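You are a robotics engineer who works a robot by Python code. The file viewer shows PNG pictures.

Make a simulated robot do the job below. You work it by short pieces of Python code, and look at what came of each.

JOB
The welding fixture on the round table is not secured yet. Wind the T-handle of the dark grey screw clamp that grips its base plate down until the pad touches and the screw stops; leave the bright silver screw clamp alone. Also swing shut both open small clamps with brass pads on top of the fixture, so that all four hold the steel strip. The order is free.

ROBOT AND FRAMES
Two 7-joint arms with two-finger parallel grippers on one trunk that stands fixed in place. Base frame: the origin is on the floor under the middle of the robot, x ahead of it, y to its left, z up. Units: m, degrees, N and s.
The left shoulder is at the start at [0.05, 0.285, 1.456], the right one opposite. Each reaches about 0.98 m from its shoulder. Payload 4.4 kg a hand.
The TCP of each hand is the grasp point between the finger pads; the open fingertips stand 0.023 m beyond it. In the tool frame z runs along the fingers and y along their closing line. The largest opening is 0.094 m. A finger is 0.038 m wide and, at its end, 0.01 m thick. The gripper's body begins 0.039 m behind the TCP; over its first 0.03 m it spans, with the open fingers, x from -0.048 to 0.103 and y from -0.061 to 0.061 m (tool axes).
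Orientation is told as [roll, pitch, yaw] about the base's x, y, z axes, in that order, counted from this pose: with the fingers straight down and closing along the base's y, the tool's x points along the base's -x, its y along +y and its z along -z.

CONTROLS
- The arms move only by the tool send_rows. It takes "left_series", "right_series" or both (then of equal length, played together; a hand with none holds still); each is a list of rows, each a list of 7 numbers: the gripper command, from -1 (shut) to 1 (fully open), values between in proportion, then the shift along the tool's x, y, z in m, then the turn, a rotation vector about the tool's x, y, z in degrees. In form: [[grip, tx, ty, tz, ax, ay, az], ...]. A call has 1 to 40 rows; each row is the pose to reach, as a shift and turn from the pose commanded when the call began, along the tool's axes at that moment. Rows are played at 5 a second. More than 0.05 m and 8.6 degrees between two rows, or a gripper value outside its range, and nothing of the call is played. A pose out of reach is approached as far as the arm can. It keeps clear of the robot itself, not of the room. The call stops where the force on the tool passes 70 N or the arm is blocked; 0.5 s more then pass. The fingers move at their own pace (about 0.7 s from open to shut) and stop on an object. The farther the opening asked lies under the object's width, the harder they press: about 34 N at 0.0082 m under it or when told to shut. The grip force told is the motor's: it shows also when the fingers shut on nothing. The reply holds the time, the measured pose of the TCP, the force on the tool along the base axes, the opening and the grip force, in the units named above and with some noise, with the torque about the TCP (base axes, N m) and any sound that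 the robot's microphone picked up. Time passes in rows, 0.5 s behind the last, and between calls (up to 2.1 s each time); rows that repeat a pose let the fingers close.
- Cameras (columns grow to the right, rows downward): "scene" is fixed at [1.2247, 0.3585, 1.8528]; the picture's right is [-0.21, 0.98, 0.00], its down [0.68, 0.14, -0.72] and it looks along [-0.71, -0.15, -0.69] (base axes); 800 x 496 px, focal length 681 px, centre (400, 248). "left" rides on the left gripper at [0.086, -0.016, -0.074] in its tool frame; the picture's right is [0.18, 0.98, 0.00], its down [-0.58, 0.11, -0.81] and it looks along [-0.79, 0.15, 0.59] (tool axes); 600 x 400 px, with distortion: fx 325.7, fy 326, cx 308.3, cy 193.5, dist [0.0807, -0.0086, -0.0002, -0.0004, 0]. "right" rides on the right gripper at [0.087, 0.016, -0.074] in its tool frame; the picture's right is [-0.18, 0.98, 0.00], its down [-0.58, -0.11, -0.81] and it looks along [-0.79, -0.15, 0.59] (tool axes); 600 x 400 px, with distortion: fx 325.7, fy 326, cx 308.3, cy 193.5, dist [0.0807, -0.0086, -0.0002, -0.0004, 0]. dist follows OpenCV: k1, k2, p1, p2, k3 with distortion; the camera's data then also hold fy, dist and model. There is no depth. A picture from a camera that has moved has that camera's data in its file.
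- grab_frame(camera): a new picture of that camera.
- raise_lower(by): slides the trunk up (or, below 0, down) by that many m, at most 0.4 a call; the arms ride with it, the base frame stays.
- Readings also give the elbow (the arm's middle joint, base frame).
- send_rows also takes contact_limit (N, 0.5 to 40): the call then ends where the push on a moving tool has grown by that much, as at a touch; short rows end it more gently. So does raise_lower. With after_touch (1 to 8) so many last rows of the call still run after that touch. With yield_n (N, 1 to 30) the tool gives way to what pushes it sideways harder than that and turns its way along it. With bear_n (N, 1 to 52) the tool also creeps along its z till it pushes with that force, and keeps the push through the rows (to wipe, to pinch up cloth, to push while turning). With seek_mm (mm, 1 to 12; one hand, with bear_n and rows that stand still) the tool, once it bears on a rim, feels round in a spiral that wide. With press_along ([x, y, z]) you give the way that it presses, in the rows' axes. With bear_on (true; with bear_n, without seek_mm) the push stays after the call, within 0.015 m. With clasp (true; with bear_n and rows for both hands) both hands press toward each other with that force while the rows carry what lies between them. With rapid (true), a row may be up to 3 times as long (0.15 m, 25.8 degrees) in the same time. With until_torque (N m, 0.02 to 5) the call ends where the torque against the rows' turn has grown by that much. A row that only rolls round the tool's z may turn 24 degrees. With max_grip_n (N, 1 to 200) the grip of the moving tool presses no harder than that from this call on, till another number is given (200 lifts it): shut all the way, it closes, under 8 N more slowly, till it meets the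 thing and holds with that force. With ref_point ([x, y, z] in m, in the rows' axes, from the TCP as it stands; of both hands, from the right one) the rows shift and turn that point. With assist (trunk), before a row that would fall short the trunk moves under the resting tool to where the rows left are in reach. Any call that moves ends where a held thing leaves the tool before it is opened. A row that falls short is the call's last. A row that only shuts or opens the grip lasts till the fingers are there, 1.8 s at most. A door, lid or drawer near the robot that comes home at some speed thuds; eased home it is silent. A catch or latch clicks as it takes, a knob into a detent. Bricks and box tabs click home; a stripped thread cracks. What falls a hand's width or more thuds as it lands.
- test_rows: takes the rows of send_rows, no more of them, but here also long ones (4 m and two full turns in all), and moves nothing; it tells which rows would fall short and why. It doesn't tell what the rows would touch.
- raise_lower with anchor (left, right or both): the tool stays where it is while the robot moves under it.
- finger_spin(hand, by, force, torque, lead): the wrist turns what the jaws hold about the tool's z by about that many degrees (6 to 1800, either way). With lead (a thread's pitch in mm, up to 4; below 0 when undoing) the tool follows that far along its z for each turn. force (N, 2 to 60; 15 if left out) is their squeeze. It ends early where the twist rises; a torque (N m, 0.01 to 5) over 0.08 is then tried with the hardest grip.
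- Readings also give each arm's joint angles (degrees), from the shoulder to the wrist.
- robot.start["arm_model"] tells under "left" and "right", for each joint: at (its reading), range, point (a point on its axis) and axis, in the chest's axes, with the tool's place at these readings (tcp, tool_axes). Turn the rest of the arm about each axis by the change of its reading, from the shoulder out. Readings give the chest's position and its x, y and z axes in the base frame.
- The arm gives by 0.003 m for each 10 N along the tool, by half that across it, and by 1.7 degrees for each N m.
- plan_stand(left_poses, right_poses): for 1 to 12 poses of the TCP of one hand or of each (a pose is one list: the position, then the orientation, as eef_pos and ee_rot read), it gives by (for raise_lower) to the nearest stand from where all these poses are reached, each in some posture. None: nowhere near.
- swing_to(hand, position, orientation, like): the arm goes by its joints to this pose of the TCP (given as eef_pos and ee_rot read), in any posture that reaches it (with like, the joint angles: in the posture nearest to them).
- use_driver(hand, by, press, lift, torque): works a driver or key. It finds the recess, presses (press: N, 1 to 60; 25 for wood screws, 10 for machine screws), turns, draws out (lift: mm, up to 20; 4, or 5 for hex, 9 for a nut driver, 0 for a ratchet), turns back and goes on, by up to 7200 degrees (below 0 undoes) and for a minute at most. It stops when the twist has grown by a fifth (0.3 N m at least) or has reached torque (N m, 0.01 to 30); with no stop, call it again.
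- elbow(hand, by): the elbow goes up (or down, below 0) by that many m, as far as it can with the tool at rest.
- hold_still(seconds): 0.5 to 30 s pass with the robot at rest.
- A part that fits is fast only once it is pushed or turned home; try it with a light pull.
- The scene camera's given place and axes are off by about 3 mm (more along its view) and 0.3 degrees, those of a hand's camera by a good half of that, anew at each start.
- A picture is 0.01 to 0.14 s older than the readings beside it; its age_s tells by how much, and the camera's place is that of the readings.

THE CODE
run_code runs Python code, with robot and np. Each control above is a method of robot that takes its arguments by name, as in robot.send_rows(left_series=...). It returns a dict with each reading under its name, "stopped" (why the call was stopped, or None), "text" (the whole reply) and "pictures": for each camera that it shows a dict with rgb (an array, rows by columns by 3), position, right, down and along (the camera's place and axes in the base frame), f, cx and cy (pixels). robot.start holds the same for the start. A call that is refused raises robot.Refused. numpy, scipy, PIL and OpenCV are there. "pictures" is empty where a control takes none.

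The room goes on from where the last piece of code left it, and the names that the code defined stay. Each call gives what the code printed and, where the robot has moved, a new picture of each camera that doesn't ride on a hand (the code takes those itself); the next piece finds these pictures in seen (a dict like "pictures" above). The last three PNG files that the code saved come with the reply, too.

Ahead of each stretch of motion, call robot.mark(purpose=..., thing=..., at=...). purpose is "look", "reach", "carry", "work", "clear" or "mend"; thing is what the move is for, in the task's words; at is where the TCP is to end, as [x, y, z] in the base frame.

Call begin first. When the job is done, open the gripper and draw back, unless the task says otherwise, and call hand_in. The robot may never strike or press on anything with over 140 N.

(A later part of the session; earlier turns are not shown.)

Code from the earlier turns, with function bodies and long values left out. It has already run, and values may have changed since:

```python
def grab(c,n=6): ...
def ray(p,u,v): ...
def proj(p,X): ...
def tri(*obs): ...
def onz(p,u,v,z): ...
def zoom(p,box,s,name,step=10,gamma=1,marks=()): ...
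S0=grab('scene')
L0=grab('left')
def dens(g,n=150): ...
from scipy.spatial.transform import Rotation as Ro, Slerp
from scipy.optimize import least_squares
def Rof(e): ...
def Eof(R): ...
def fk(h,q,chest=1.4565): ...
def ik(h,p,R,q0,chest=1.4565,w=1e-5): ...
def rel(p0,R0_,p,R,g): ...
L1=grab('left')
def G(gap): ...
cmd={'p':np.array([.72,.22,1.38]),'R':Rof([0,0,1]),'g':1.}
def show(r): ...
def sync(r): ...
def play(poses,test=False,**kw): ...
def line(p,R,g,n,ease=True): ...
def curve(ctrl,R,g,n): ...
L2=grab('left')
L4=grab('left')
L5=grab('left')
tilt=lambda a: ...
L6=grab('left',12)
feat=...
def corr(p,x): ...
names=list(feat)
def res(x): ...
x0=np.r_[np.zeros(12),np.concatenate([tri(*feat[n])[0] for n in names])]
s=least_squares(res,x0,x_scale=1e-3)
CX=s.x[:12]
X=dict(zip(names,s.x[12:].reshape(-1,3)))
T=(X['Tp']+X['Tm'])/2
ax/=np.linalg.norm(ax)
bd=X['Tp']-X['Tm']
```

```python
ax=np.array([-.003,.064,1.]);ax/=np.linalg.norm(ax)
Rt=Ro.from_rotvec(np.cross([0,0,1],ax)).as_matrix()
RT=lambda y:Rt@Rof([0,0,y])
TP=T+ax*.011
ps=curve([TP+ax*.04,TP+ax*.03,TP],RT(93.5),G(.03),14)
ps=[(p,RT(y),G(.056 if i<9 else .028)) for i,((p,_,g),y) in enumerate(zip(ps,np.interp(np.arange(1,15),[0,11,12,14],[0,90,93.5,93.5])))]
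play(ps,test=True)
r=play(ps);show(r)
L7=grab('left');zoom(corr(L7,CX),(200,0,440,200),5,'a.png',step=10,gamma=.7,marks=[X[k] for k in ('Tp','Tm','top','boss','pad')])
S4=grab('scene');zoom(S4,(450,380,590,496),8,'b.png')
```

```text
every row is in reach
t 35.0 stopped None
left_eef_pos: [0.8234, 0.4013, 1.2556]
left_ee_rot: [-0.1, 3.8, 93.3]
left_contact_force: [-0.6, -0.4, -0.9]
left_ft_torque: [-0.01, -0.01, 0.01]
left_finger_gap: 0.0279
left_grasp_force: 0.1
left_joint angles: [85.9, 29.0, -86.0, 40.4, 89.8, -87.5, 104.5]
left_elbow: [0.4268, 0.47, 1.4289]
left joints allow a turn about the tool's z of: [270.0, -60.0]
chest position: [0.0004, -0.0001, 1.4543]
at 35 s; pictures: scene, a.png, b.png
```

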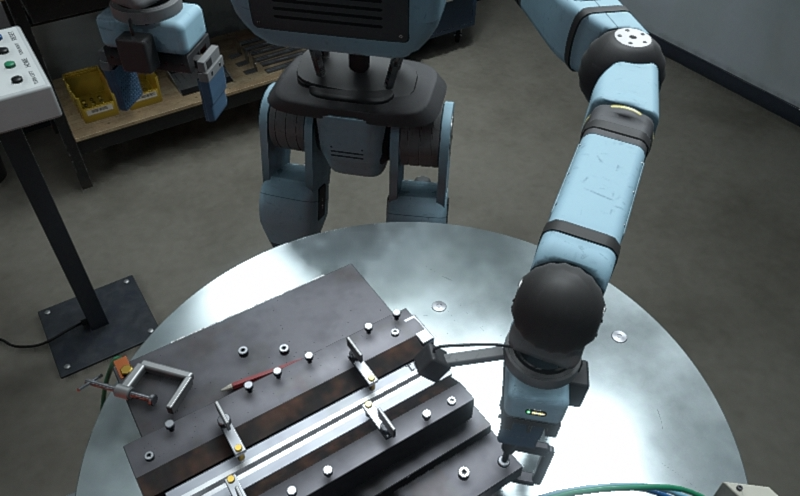

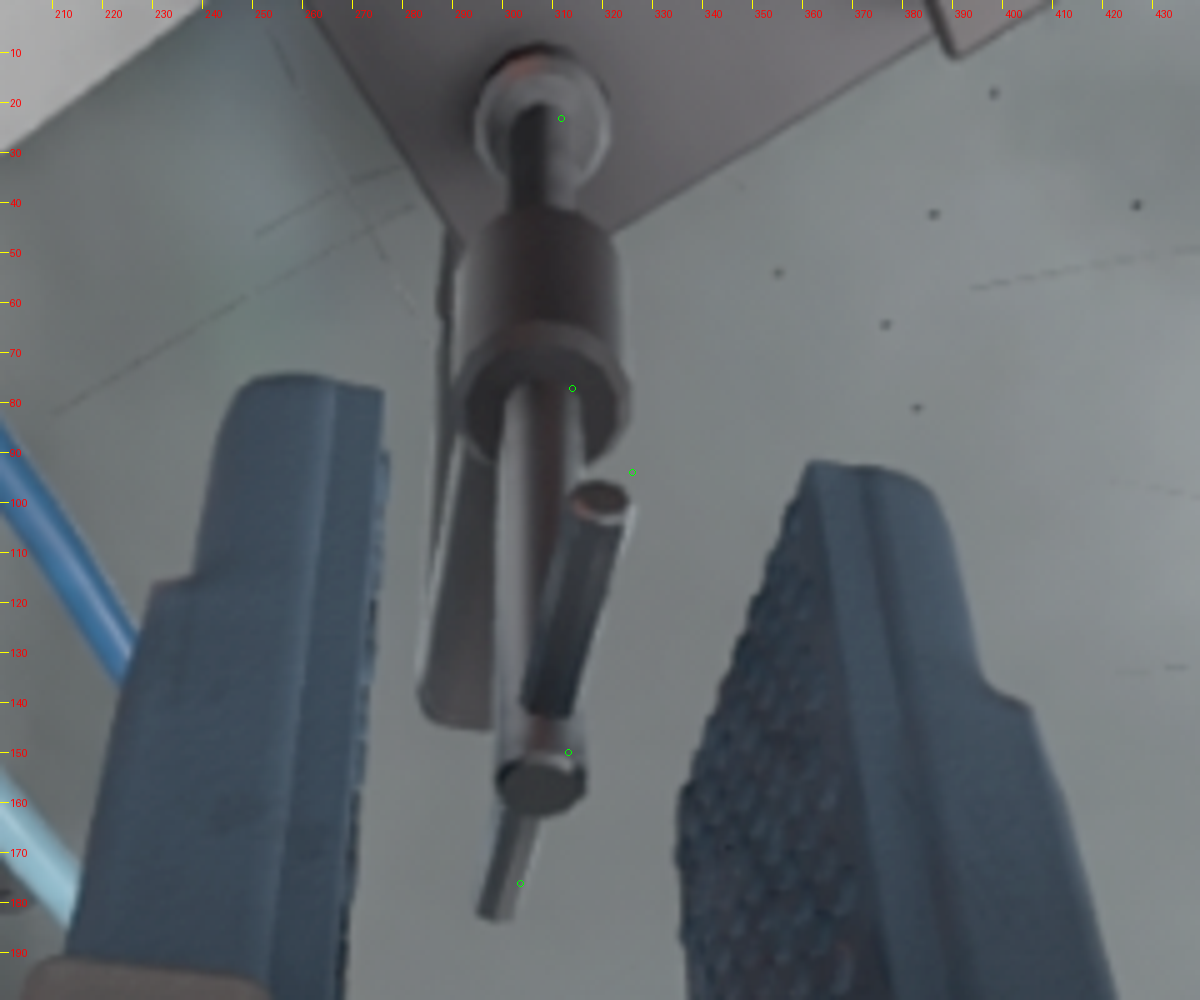

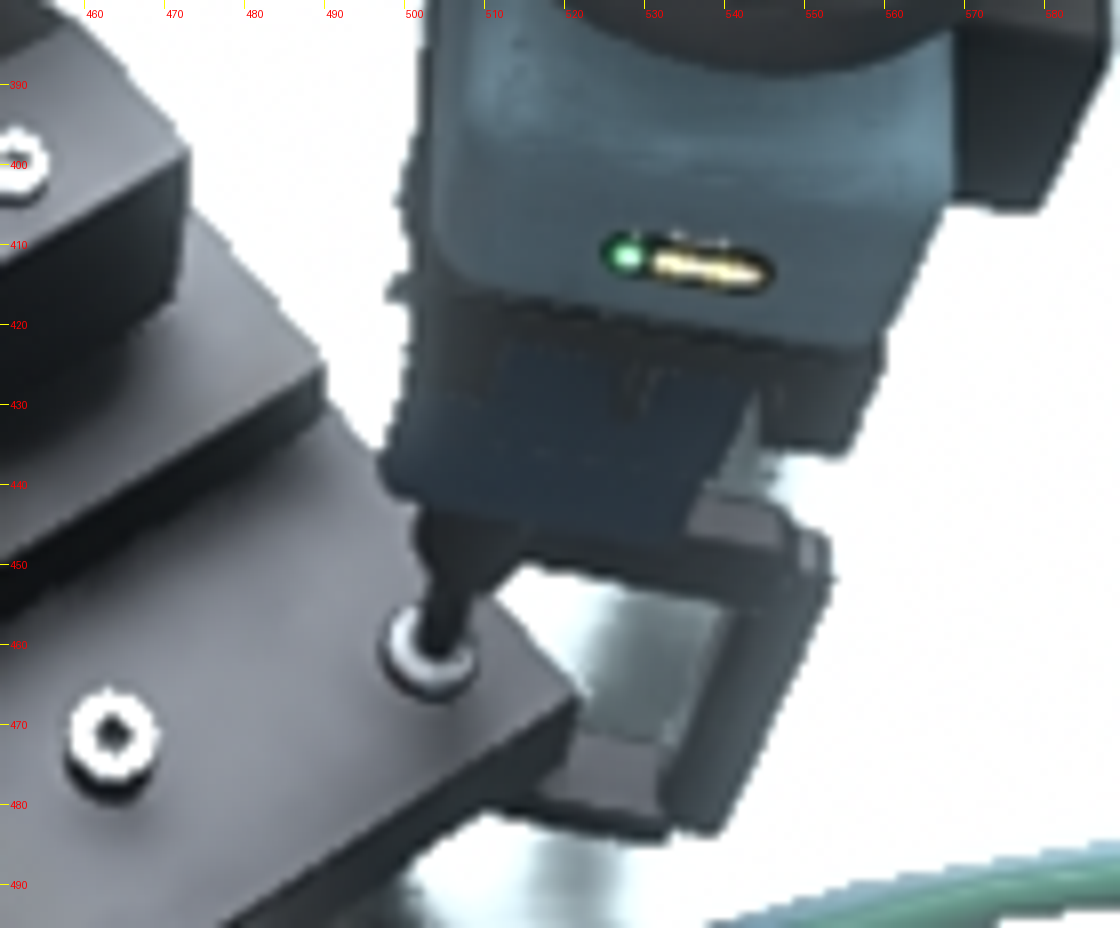

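```python
for k,uv in dict(Tp=(298.7,181.5),Tm=(319.7,99.8),top=(307.8,156.5),boss=(308.3,80.5),pad=(308,25.5)).items(): feat[k].append((L7,*uv))
s=least_squares(res,s.x,x_scale=1e-3);CX=s.x[:12];print(CX,np.sqrt(np.mean(s.fun**2)))
X=dict(zip(names,s.x[12:].reshape(-1,3)))
for n in names:print(n,X[n])
T=(X['Tp']+X['Tm'])/2;ax2=X['top']-X['pad'];ax2/=np.linalg.norm(ax2);bd=X['Tp']-X['Tm']
print(T,ax2,np.degrees(ax2[:2]),bd,np.degrees(np.arctan2(bd[1],bd[0])))
print(TP, cmd['R'].T@(L7['position']-TP))
```

```text
[ 0.0005 -0.0001 -0.0015 -0.0006  0.0018 -0.0071 -0.0006 -0.0004  0.0001
 -0.0045  0.0032  0.0001] 1.0883236677504993
Tp [0.8222 0.4221 1.2439]
Tm [0.8248 0.38   1.2463]
top [0.8235 0.4014 1.25  ]
boss [0.8231 0.3984 1.2056]
pad [0.8238 0.3955 1.1601]
corner [0.8232 0.416  1.1561]
sock [0.848  0.3536 1.1631]
bolt [0.7747 0.1596 1.2218]
bolt2 [0.8208 0.305  1.2215]
sock2 [0.7945 0.3281 1.2152]
A1 [0.7471 0.2107 1.2378]
A2 [0.7768 0.2113 1.2381]
B1 [0.8321 0.2669 1.2377]
B2 [0.8621 0.2674 1.238 ]
[0.8235 0.4011 1.2451] [-0.0026  0.0661  0.9978] [-0.1498  3.789 ] [-0.0025  0.0421 -0.0024] 93.4510573049113
[0.8232 0.4006 1.2565] [ 0.0854 -0.0164 -0.0764]
at 35 s; pictures: none, as the robot has not moved
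```

```python
TP=TP+[.0004,.0003,0]
r=play([(TP,RT(93.5),-1)]*2,max_grip_n=22);show(r)
if np.linalg.norm(r['left_contact_force'])<8 and r['left_finger_gap']<.009:
    robot.mark(purpose='work',thing='T-handle of the dark grey screw clamp',at=list(TP))
    r=play([(TP-ax*.0005*s,RT(93.5-180*s),-1) for s in np.linspace(0,1,17)[1:]],until_torque=.4);show(r)
L8=grab('left');zoom(corr(L8,CX),(200,0,440,200),5,'a.png',step=10,gamma=.7,marks=[X[k] for k in ('Tp','Tm','top','boss','pad')])
S4=grab('scene');zoom(S4,(450,380,590,496),8,'b.png')
```

```text
t 36.8 stopped None
left_eef_pos: [0.8247, 0.4013, 1.2564]
left_ee_rot: [-0.1, 3.8, 93.3]
left_contact_force: [0.5, 0.1, -0.6]
left_ft_torque: [0.02, 0.03, -0.03]
left_finger_gap: 0.0059
left_grasp_force: 20.9
left_joint angles: [85.9, 29.0, -85.9, 40.4, 89.7, -87.5, 104.5]
left_elbow: [0.4268, 0.47, 1.4289]
left joints allow a turn about the tool's z of: [270.0, -60.0]
chest position: [0.0002, -0.0, 1.4543]
t 40.5 stopped None
left_eef_pos: [0.8224, 0.3989, 1.2567]
left_ee_rot: [-0.1, -3.3, -86.9]
left_contact_force: [1.6, -4.9, -0.3]
left_ft_torque: [0.01, -0.05, 0.01]
left_finger_gap: 0.0059
left_grasp_force: 21.0
left_joint angles: [85.6, 28.5, -85.3, 40.0, 88.8, -88.0, -75.7]
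left_elbow: [0.4248, 0.4677, 1.4267]
left joints allow a turn about the tool's z of: [90.0, -240.0]
chest position: [-0.0003, -0.0002, 1.4556]
at 40 s; pictures: scene, a.png, b.png
```

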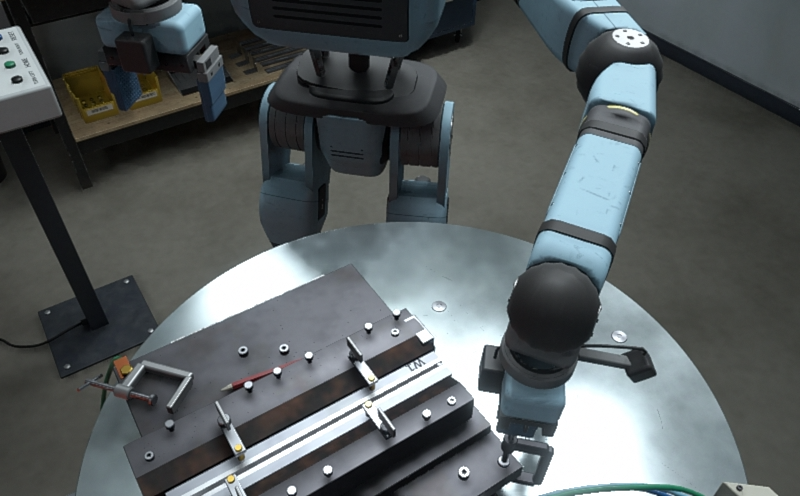

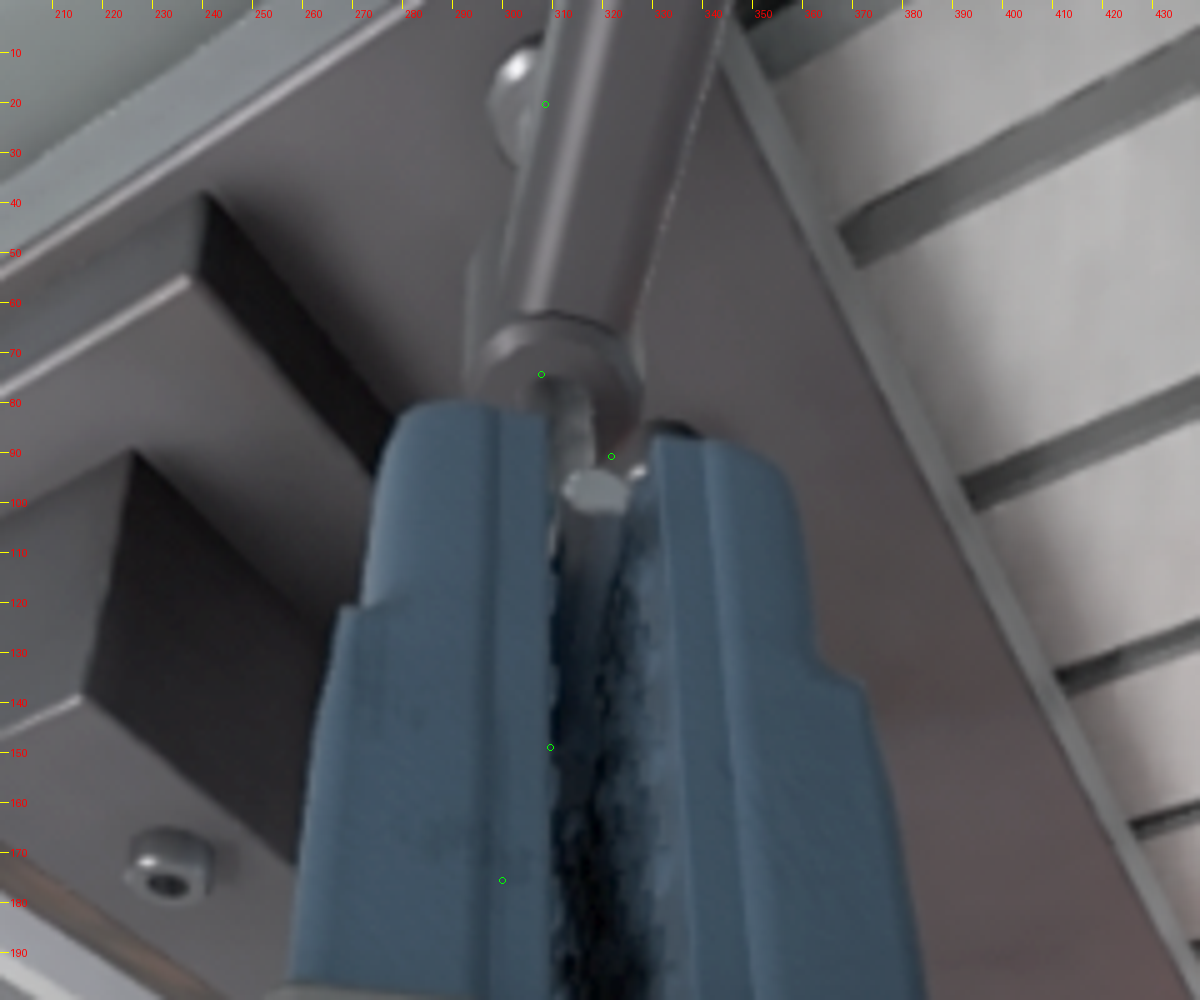

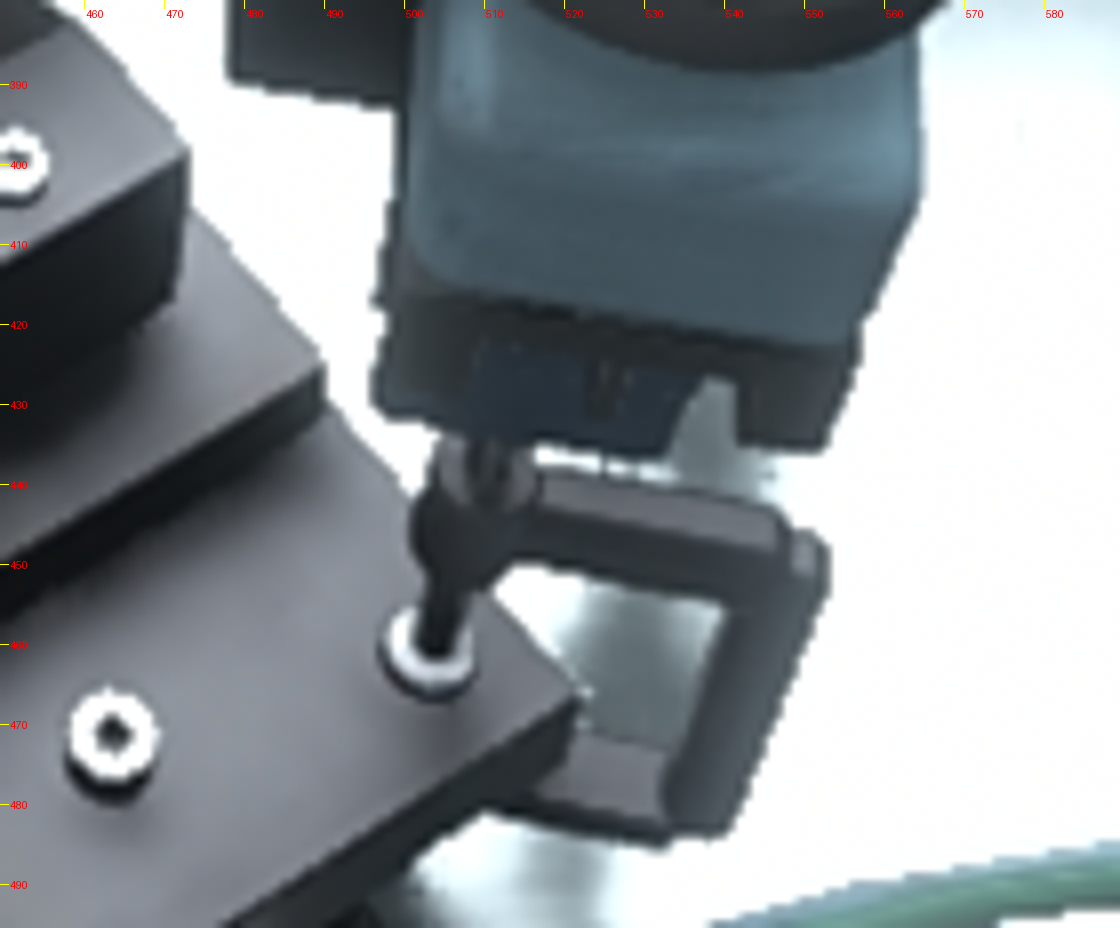

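```python
def regrip(dp=(0,0,0),y0=-86.5,y1=93.5,**kw):
    p0=cmd['p'].copy();dp=np.array(dp,float);n=int(np.ceil((y1-y0)/23))
    ps=[(p0,cmd['R'],G(.056))]+[(p0+dp*s,RT(y0+(y1-y0)*s),G(.056)) for s in np.linspace(0,1,n+1)[1:]]+[(p0+dp,RT(y1),-1)]
    return play(ps,**kw)
def brief(r): print(r['t'],r['stopped'],r['left_eef_pos'],r['left_ee_rot'],'F',r.get('left_mean force',r['left_contact_force']),'M',r['left_ft_torque'],r['left_finger_gap'],r['left_grasp_force'],[l for l in r['text'].split('\n') if 'heard' in l])
def wind(lead=.0005,n=16):
    p0=cmd['p'].copy()
    return play([(p0-ax*lead*s,RT(93.5-180*s),-1) for s in np.linspace(0,1,n+1)[1:]],until_torque=.4)
r=regrip((.0001,-.0005,0));brief(r)
L9=grab('left');zoom(corr(L9,CX),(200,0,440,200),5,'a.png',step=10,gamma=.7)
if not r['stopped'] and np.linalg.norm(r['left_contact_force'])<8 and r['left_finger_gap']<.009:
    r=wind();brief(r)
S5=grab('scene');zoom(S5,(450,380,590,496),8,'b.png')
```

```text
45.0 None [0.8223, 0.4017, 1.257] [0.0, 3.8, 93.4] F [1.1, 0.2, -0.7] M [0.04, -0.06, -0.02] 0.0061 16.3 []
48.7 None [0.8248, 0.3928, 1.2572] [-0.1, -4.0, -86.6] F [1.3, -13.0, 1.0] M [-0.07, -0.01, 0.12] 0.006 21.1 []
at 49 s; pictures: scene, a.png, b.png
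```

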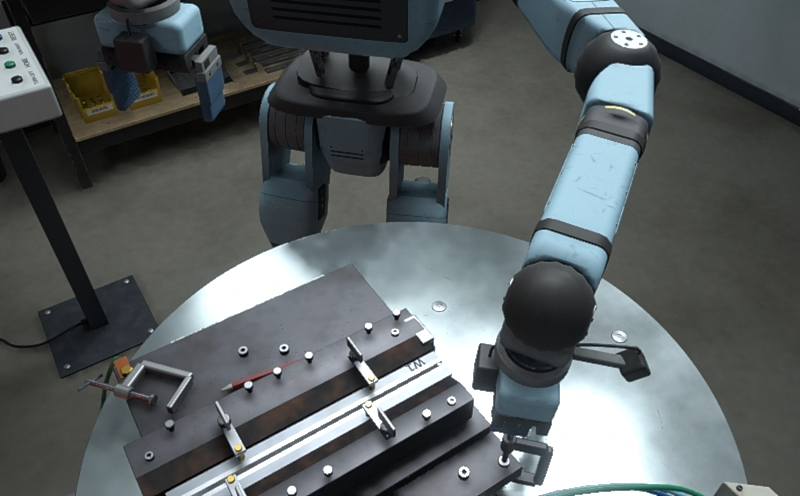

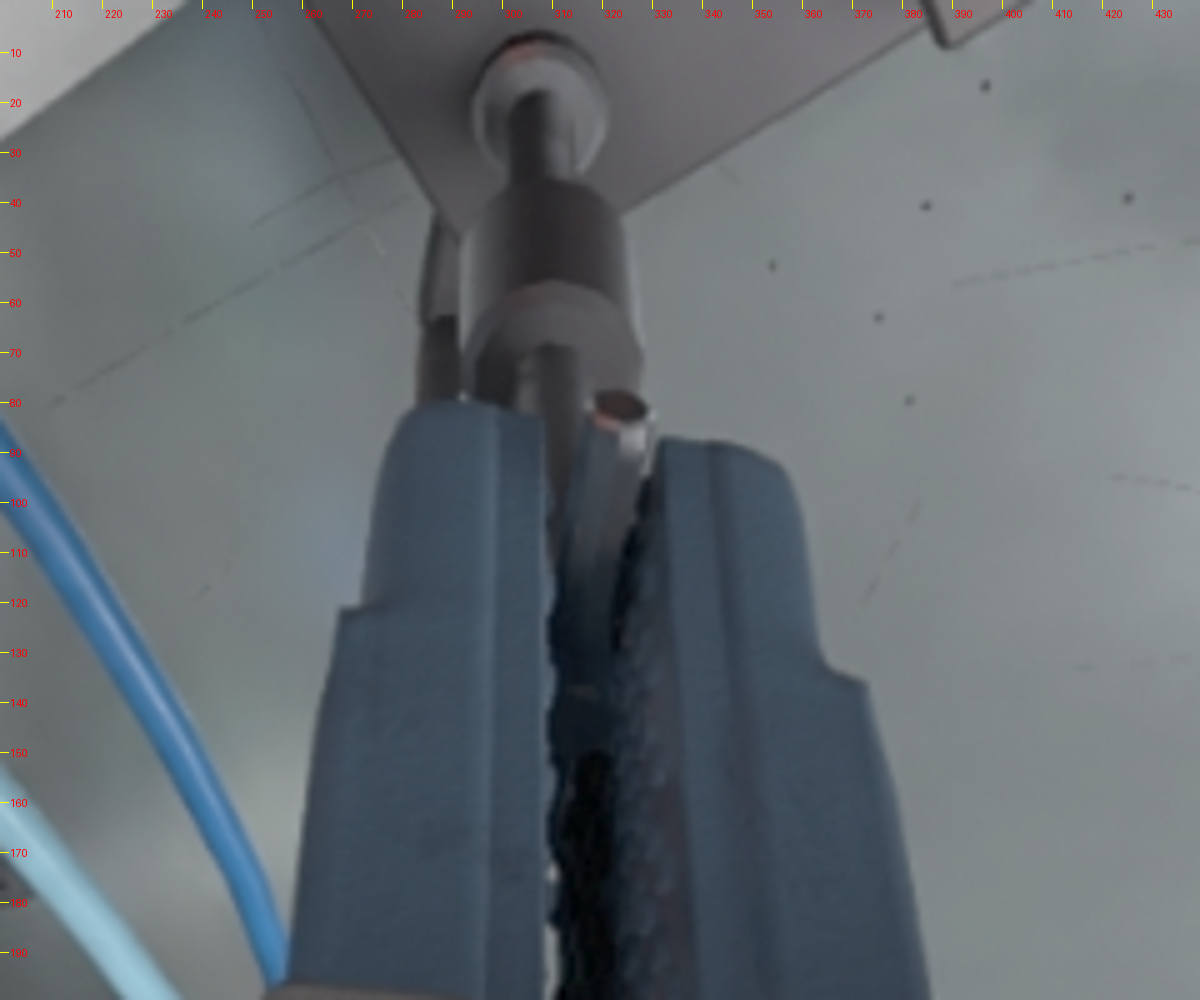

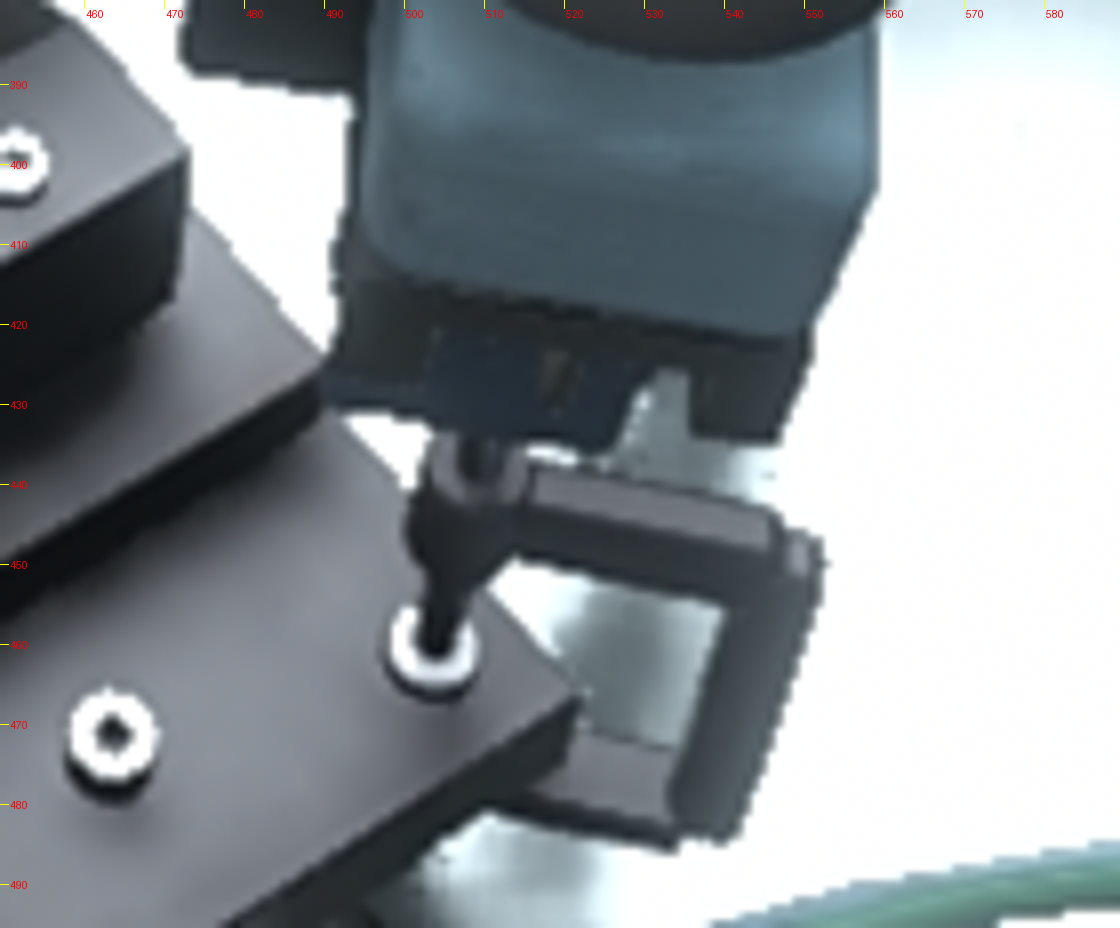

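```python
L10=grab('left');zoom(corr(L10,CX),(200,0,440,200),5,'a.png',step=10,gamma=.7,marks=[X['pad'],X['pad']+[0,0,.0455],X['corner']])
print(cmd['p'],L10['position'])
for nm,Lx,pad,boss,end in [('L7',L7,(308,25.5),(308.3,80.5),(319.7,99.8)),('L9',L9,(307.5,23),(310.2,72.5),(324,81.5))]:
    c=corr(Lx,CX);print(nm,onz(c,*pad,1.1601),onz(c,*boss,1.2056),onz(c,*end,1.2455))
c=corr(S5,CX);print(onz(c,503.8,460,1.1601),onz(c,509.3,437.5,1.2065))
c=corr(S0,CX);print(onz(c,503.5,460.3,1.1601),onz(c,511.3,438.3,1.2056))
```

```text
[0.8237 0.4003 1.2555] [0.8029 0.4825 1.3251]
L7 [0.8243 0.3958 1.1601] [0.824  0.3991 1.2056] [0.825  0.3814 1.2455]
L9 [0.8233 0.3932 1.1601] [0.8227 0.3936 1.2056] [0.8244 0.3732 1.2455]
[0.8234 0.3957 1.1601] [0.8228 0.3963 1.2065]
[0.8239 0.3954 1.1601] [0.8228 0.3986 1.2056]
at 49 s; pictures: a.png
```

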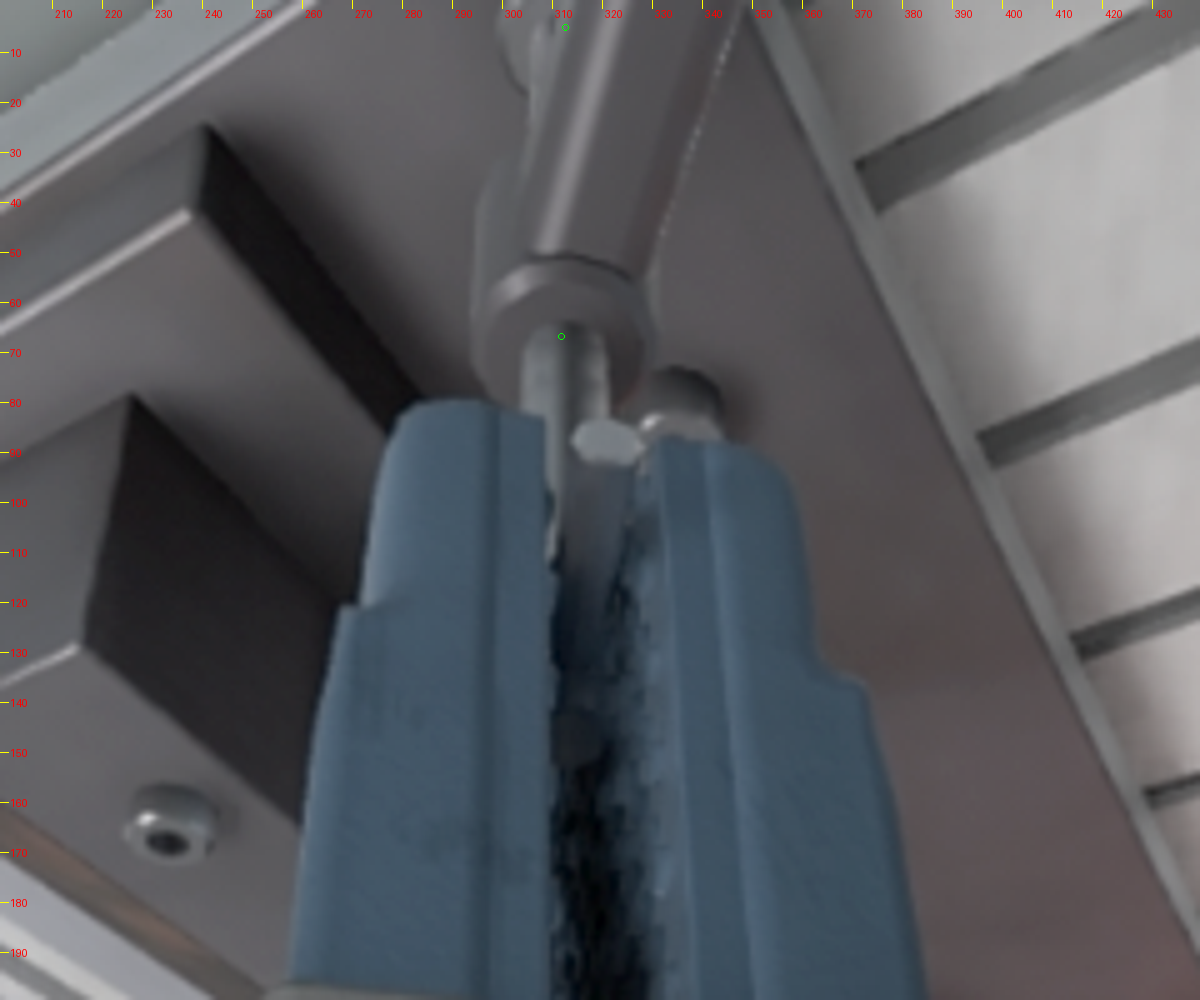

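```python
ax=np.array([0,0,1.]);Rt=np.eye(3)
TP=np.array([.8234,.3958,1.2565])
ps=[(TP,RT(-86.5),G(.02)),(TP,RT(-86.5),G(.056))]+[(TP,RT(-86.5+180*s),G(.056 if s<1 else .04)) for s in np.linspace(0,1,9)[1:]]
r=play(ps);brief(r)
L11=grab('left');zoom(corr(L11,CX),(200,0,440,200),5,'a.png',step=10,gamma=.7,marks=[TP+[0,0,z-TP[2]] for z in (1.1601,1.2066,1.25)])
S6=grab('scene');zoom(S6,(450,380,590,496),8,'b.png')
```

```text
51.5 None [0.8225, 0.396, 1.257] [0.1, -0.1, 93.5] F [0.2, -0.2, -0.1] M [-0.01, 0.0, 0.03] 0.04 0.0 []
at 52 s; pictures: scene, a.png, b.png
```

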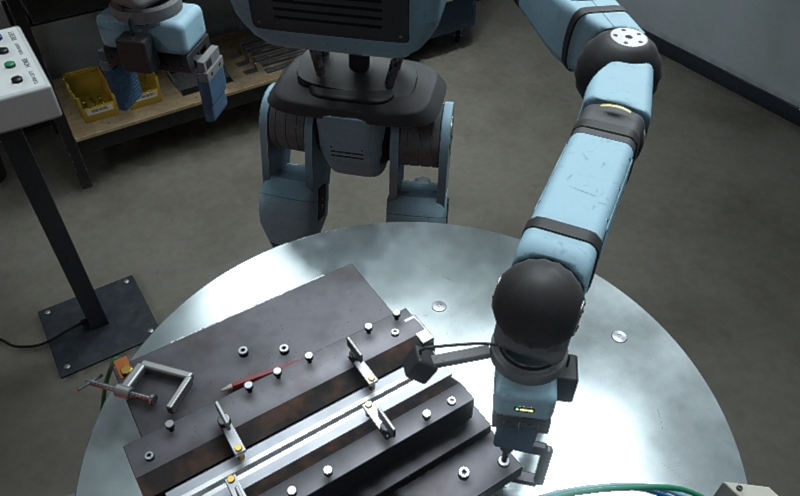

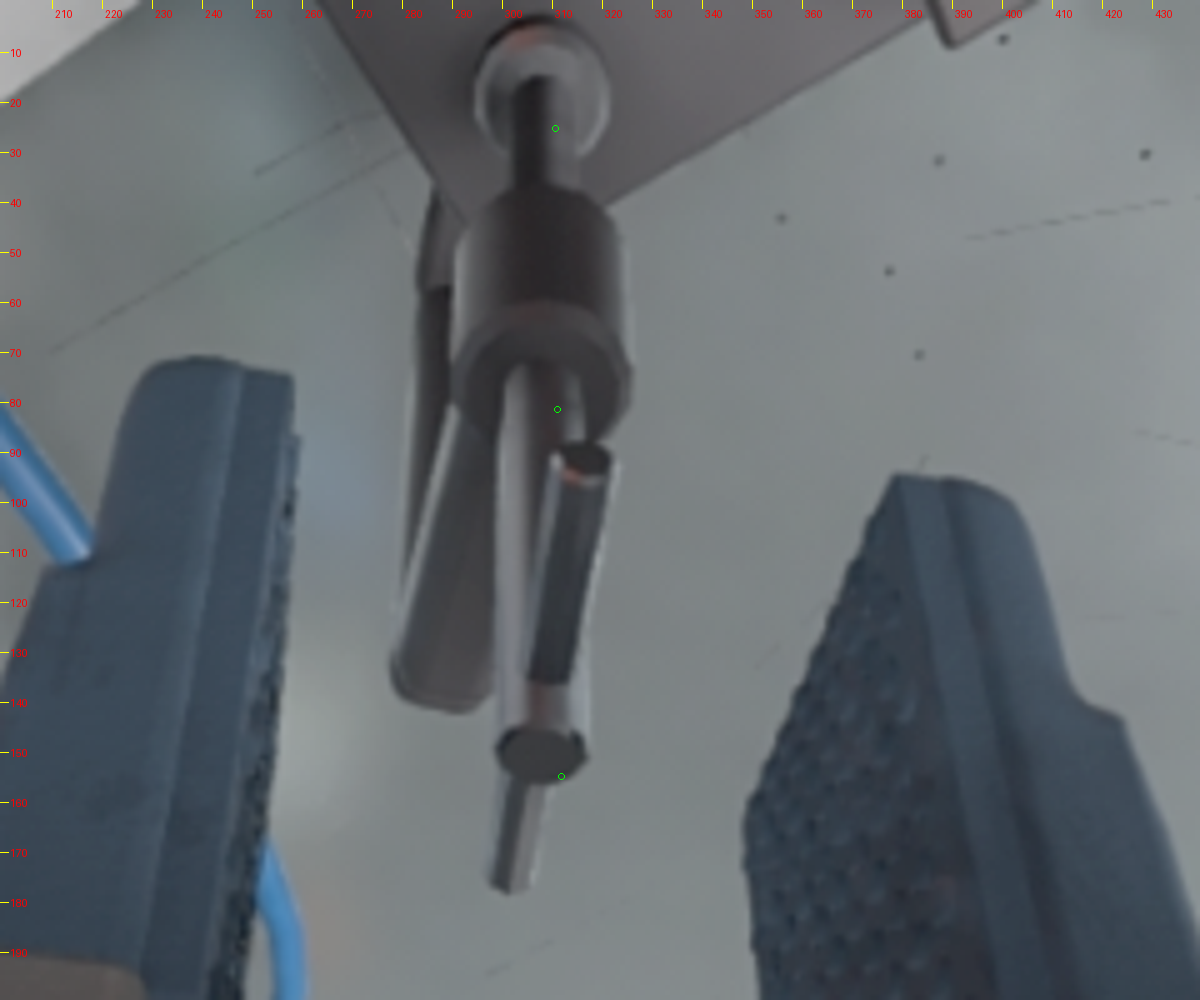

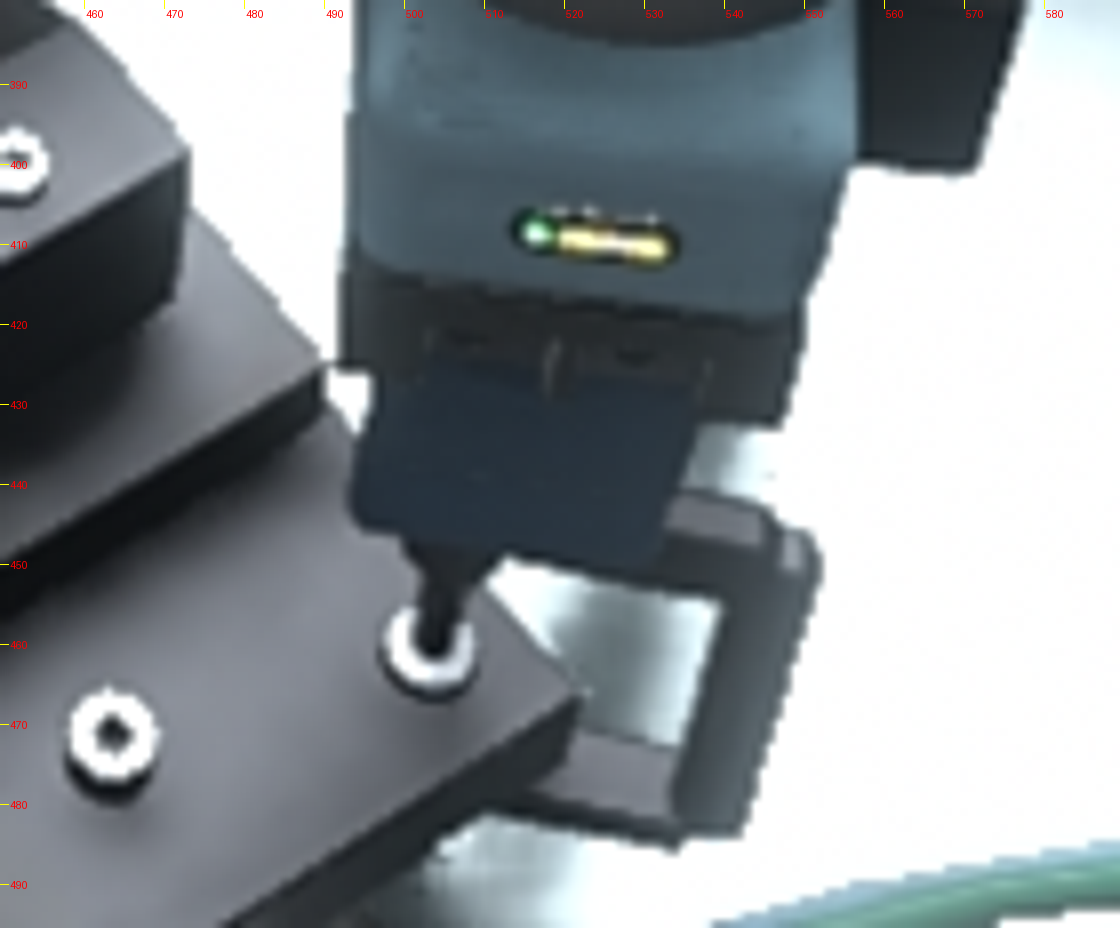

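```python
Ms=[];
camT=dict(L11);Rm=Rof(r['left_ee_rot'])
for k in ('right','down','along'):camT[k]=Rm.T@L11[k]
camT['position']=np.array([.086,-.0163,-.0745]);camT=corr(camT,CX)
def toolfit(top,pad,e1,e2):
    def f(x):
        c=x[:3];a=np.array([x[3],x[4],1]);d=np.array([np.cos(x[5]),np.sin(x[5]),0]);d[2]=-(d@a)
        return np.r_[proj(camT,c-a*.0047)-top,proj(camT,c+a*.085)-pad,proj(camT,c+d*.0211)-e1,proj(camT,c-d*.0211)-e2]
    s=least_squares(f,[0,0,.011,0,0,0],x_scale=1e-3);return s.x[:3],np.degrees(s.x[3:]),np.abs(s.fun).max()
print(toolfit((307.8,156.5),(308,25.5),(319.7,99.8),(298.7,181.5)))
print(toolfit((308,150.8),(308,20),(316.7,92),(301.3,176)))
print([onz(camT,*uv,.023) for uv in [(258,74.5),(378.5,94.3),(348.5,161)]])
```

```text
(array([ 0.0005, -0.0009,  0.0101]), array([-0.2252,  0.0901, -0.3334]), np.float64(0.27652794302898087))
(array([ 0.002 , -0.0011,  0.0117]), array([ 0.016 ,  0.0002, -3.1554]), np.float64(0.7442376459183038))
[array([ 0.0178, -0.0212,  0.023 ]), array([0.0178, 0.0214, 0.023 ]), array([-0.0182,  0.0211,  0.023 ])]
at 52 s; pictures: none, as the robot has not moved
```

```python
TP=np.array([.8244,.3941,1.256])
r=play([(TP,RT(90.5),G(.03)),(TP,RT(90.5),-1)]);brief(r)
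r=play([(TP,RT(y),-1) for y in np.linspace(90.5,20.5,10)[1:]],until_torque=.4);brief(r)
L12=grab('left');zoom(corr(L12,CX),(200,0,500,200),4,'a.png',step=10,gamma=.7)
S7=grab('scene');zoom(S7,(450,380,590,496),8,'b.png')
```

```text
53.5 None [0.8241, 0.3944, 1.257] [0.1, -0.3, 90.5] F [0.3, 1.5, 0.9] M [0.01, 0.0, -0.02] 0.0061 21.1 []
55.7 None [0.8238, 0.3946, 1.2568] [0.0, -0.1, 20.5] F [0.5, -2.9, 0.6] M [-0.05, -0.06, 0.19] 0.0061 21.4 []
at 56 s; pictures: scene, a.png, b.png
```

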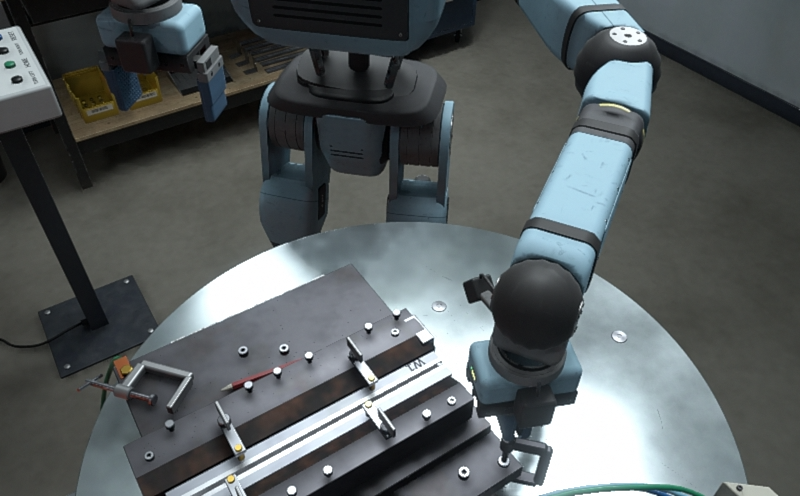

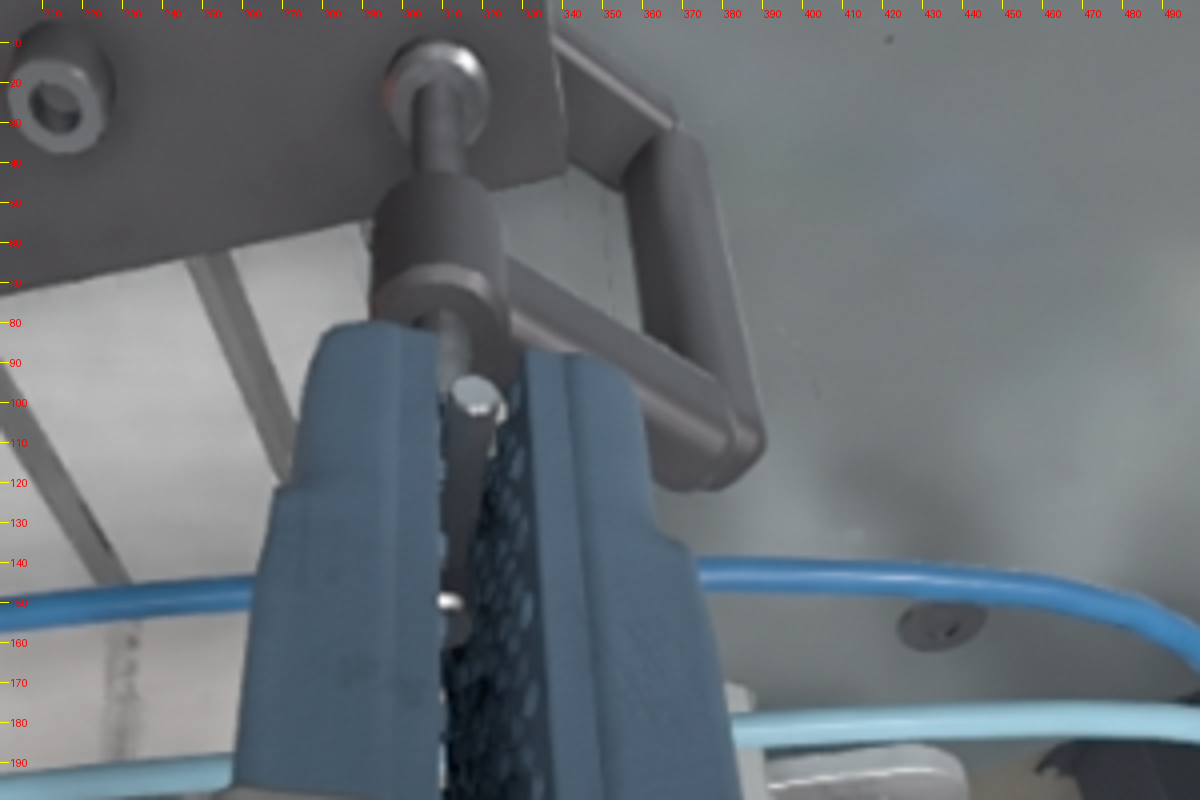

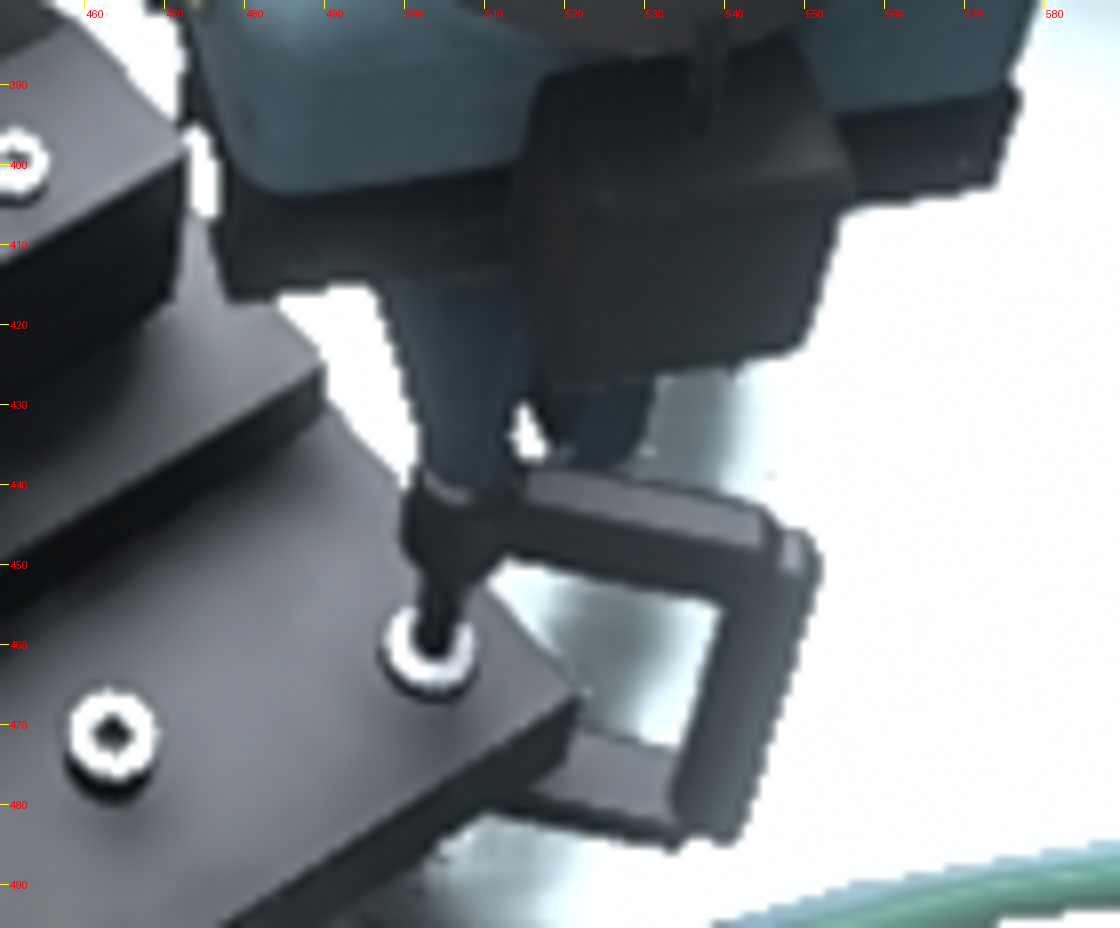

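```python
r=play([(TP,RT(y),-1) for y in np.linspace(20.5,-87.5,17)[1:]],until_torque=.5,max_grip_n=200);brief(r)
L13=grab('left');zoom(corr(L13,CX),(200,0,500,200),4,'a.png',step=10,gamma=.7)
S8=grab('scene');zoom(S8,(450,380,590,496),8,'b.png')
```

```text
59.9 None [0.8242, 0.395, 1.2561] [0.0, -0.2, -86.7] F [-1.4, 0.8, -0.2] M [-0.03, -0.01, 0.46] 0.0062 34.2 []
at 60 s; pictures: scene, a.png, b.png
```

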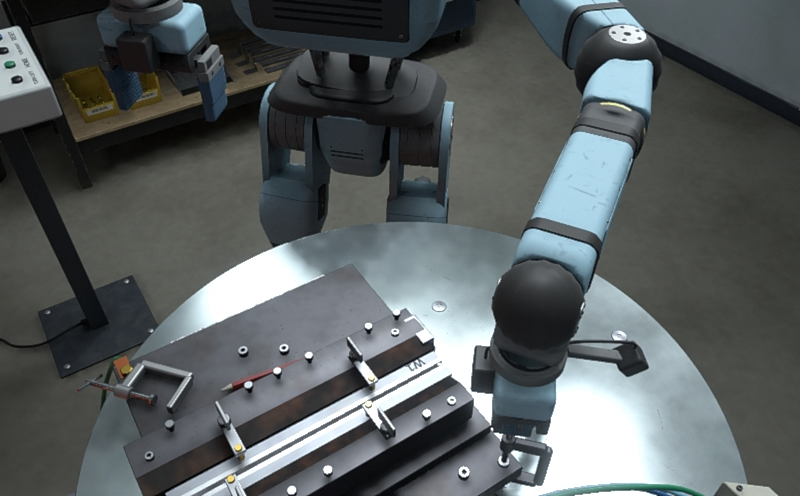

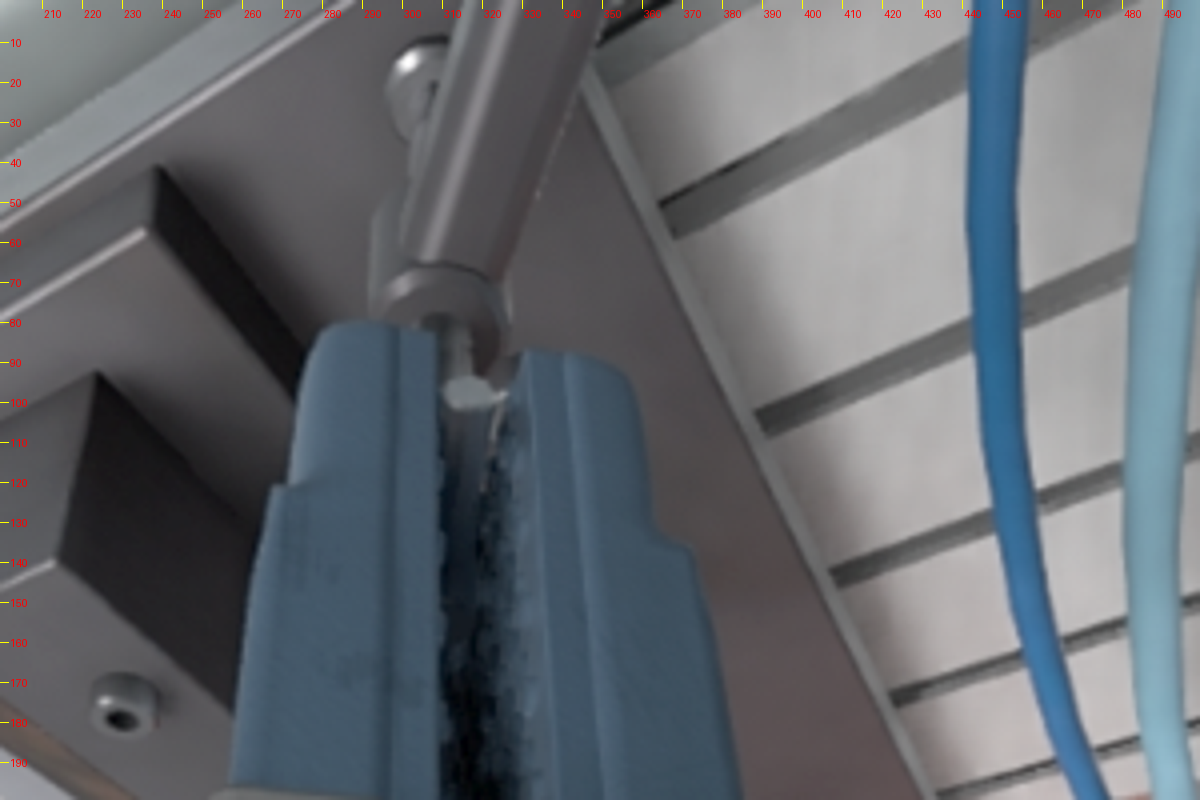

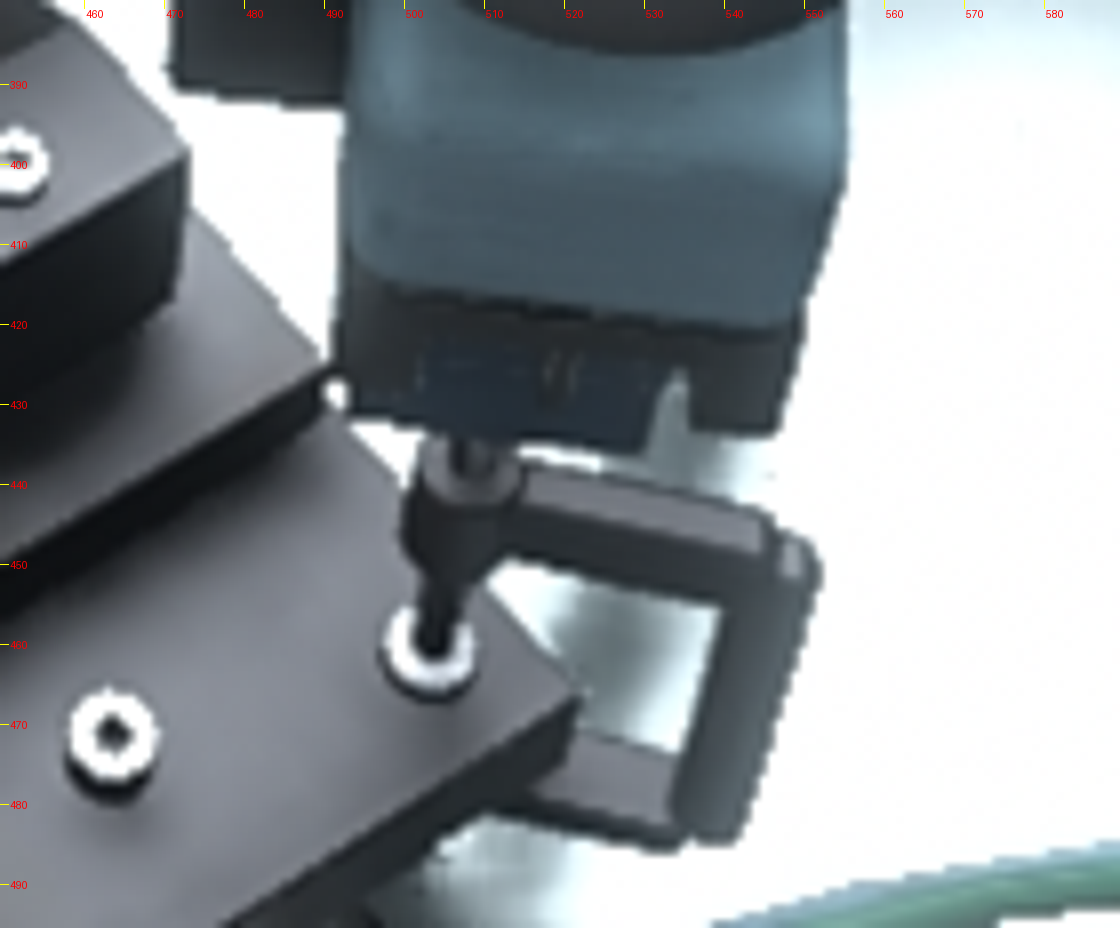

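```python
ps=[(TP,RT(y),-1) for y in np.linspace(-87.5,-170,15)[1:]]
play(ps,test=True)
r=play(ps,until_torque=.5);show(r)
L14=grab('left');zoom(corr(L14,CX),(150,0,450,200),4,'a.png',step=10,gamma=.7)
S9=grab('scene');zoom(S9,(450,380,590,496),8,'b.png')
```

```text
every row is in reach
t 63.4 stopped None
left_eef_pos: [0.8244, 0.3948, 1.2559]
left_ee_rot: [0.2, -0.1, -169.0]
left_contact_force: [3.9, 1.7, 1.1]
left_ft_torque: [-0.06, -0.01, 0.51]
left_finger_gap: 0.0061
left_grasp_force: 34.6
left_joint angles: [87.1, 28.0, -89.5, 40.7, 89.1, -87.5, -156.4]
left_elbow: [0.4311, 0.463, 1.4325]
left joints allow a turn about the tool's z of: [10.0, -330.0]
chest position: [0.0007, -0.0003, 1.4536]
at 63 s; pictures: scene, a.png, b.png
```

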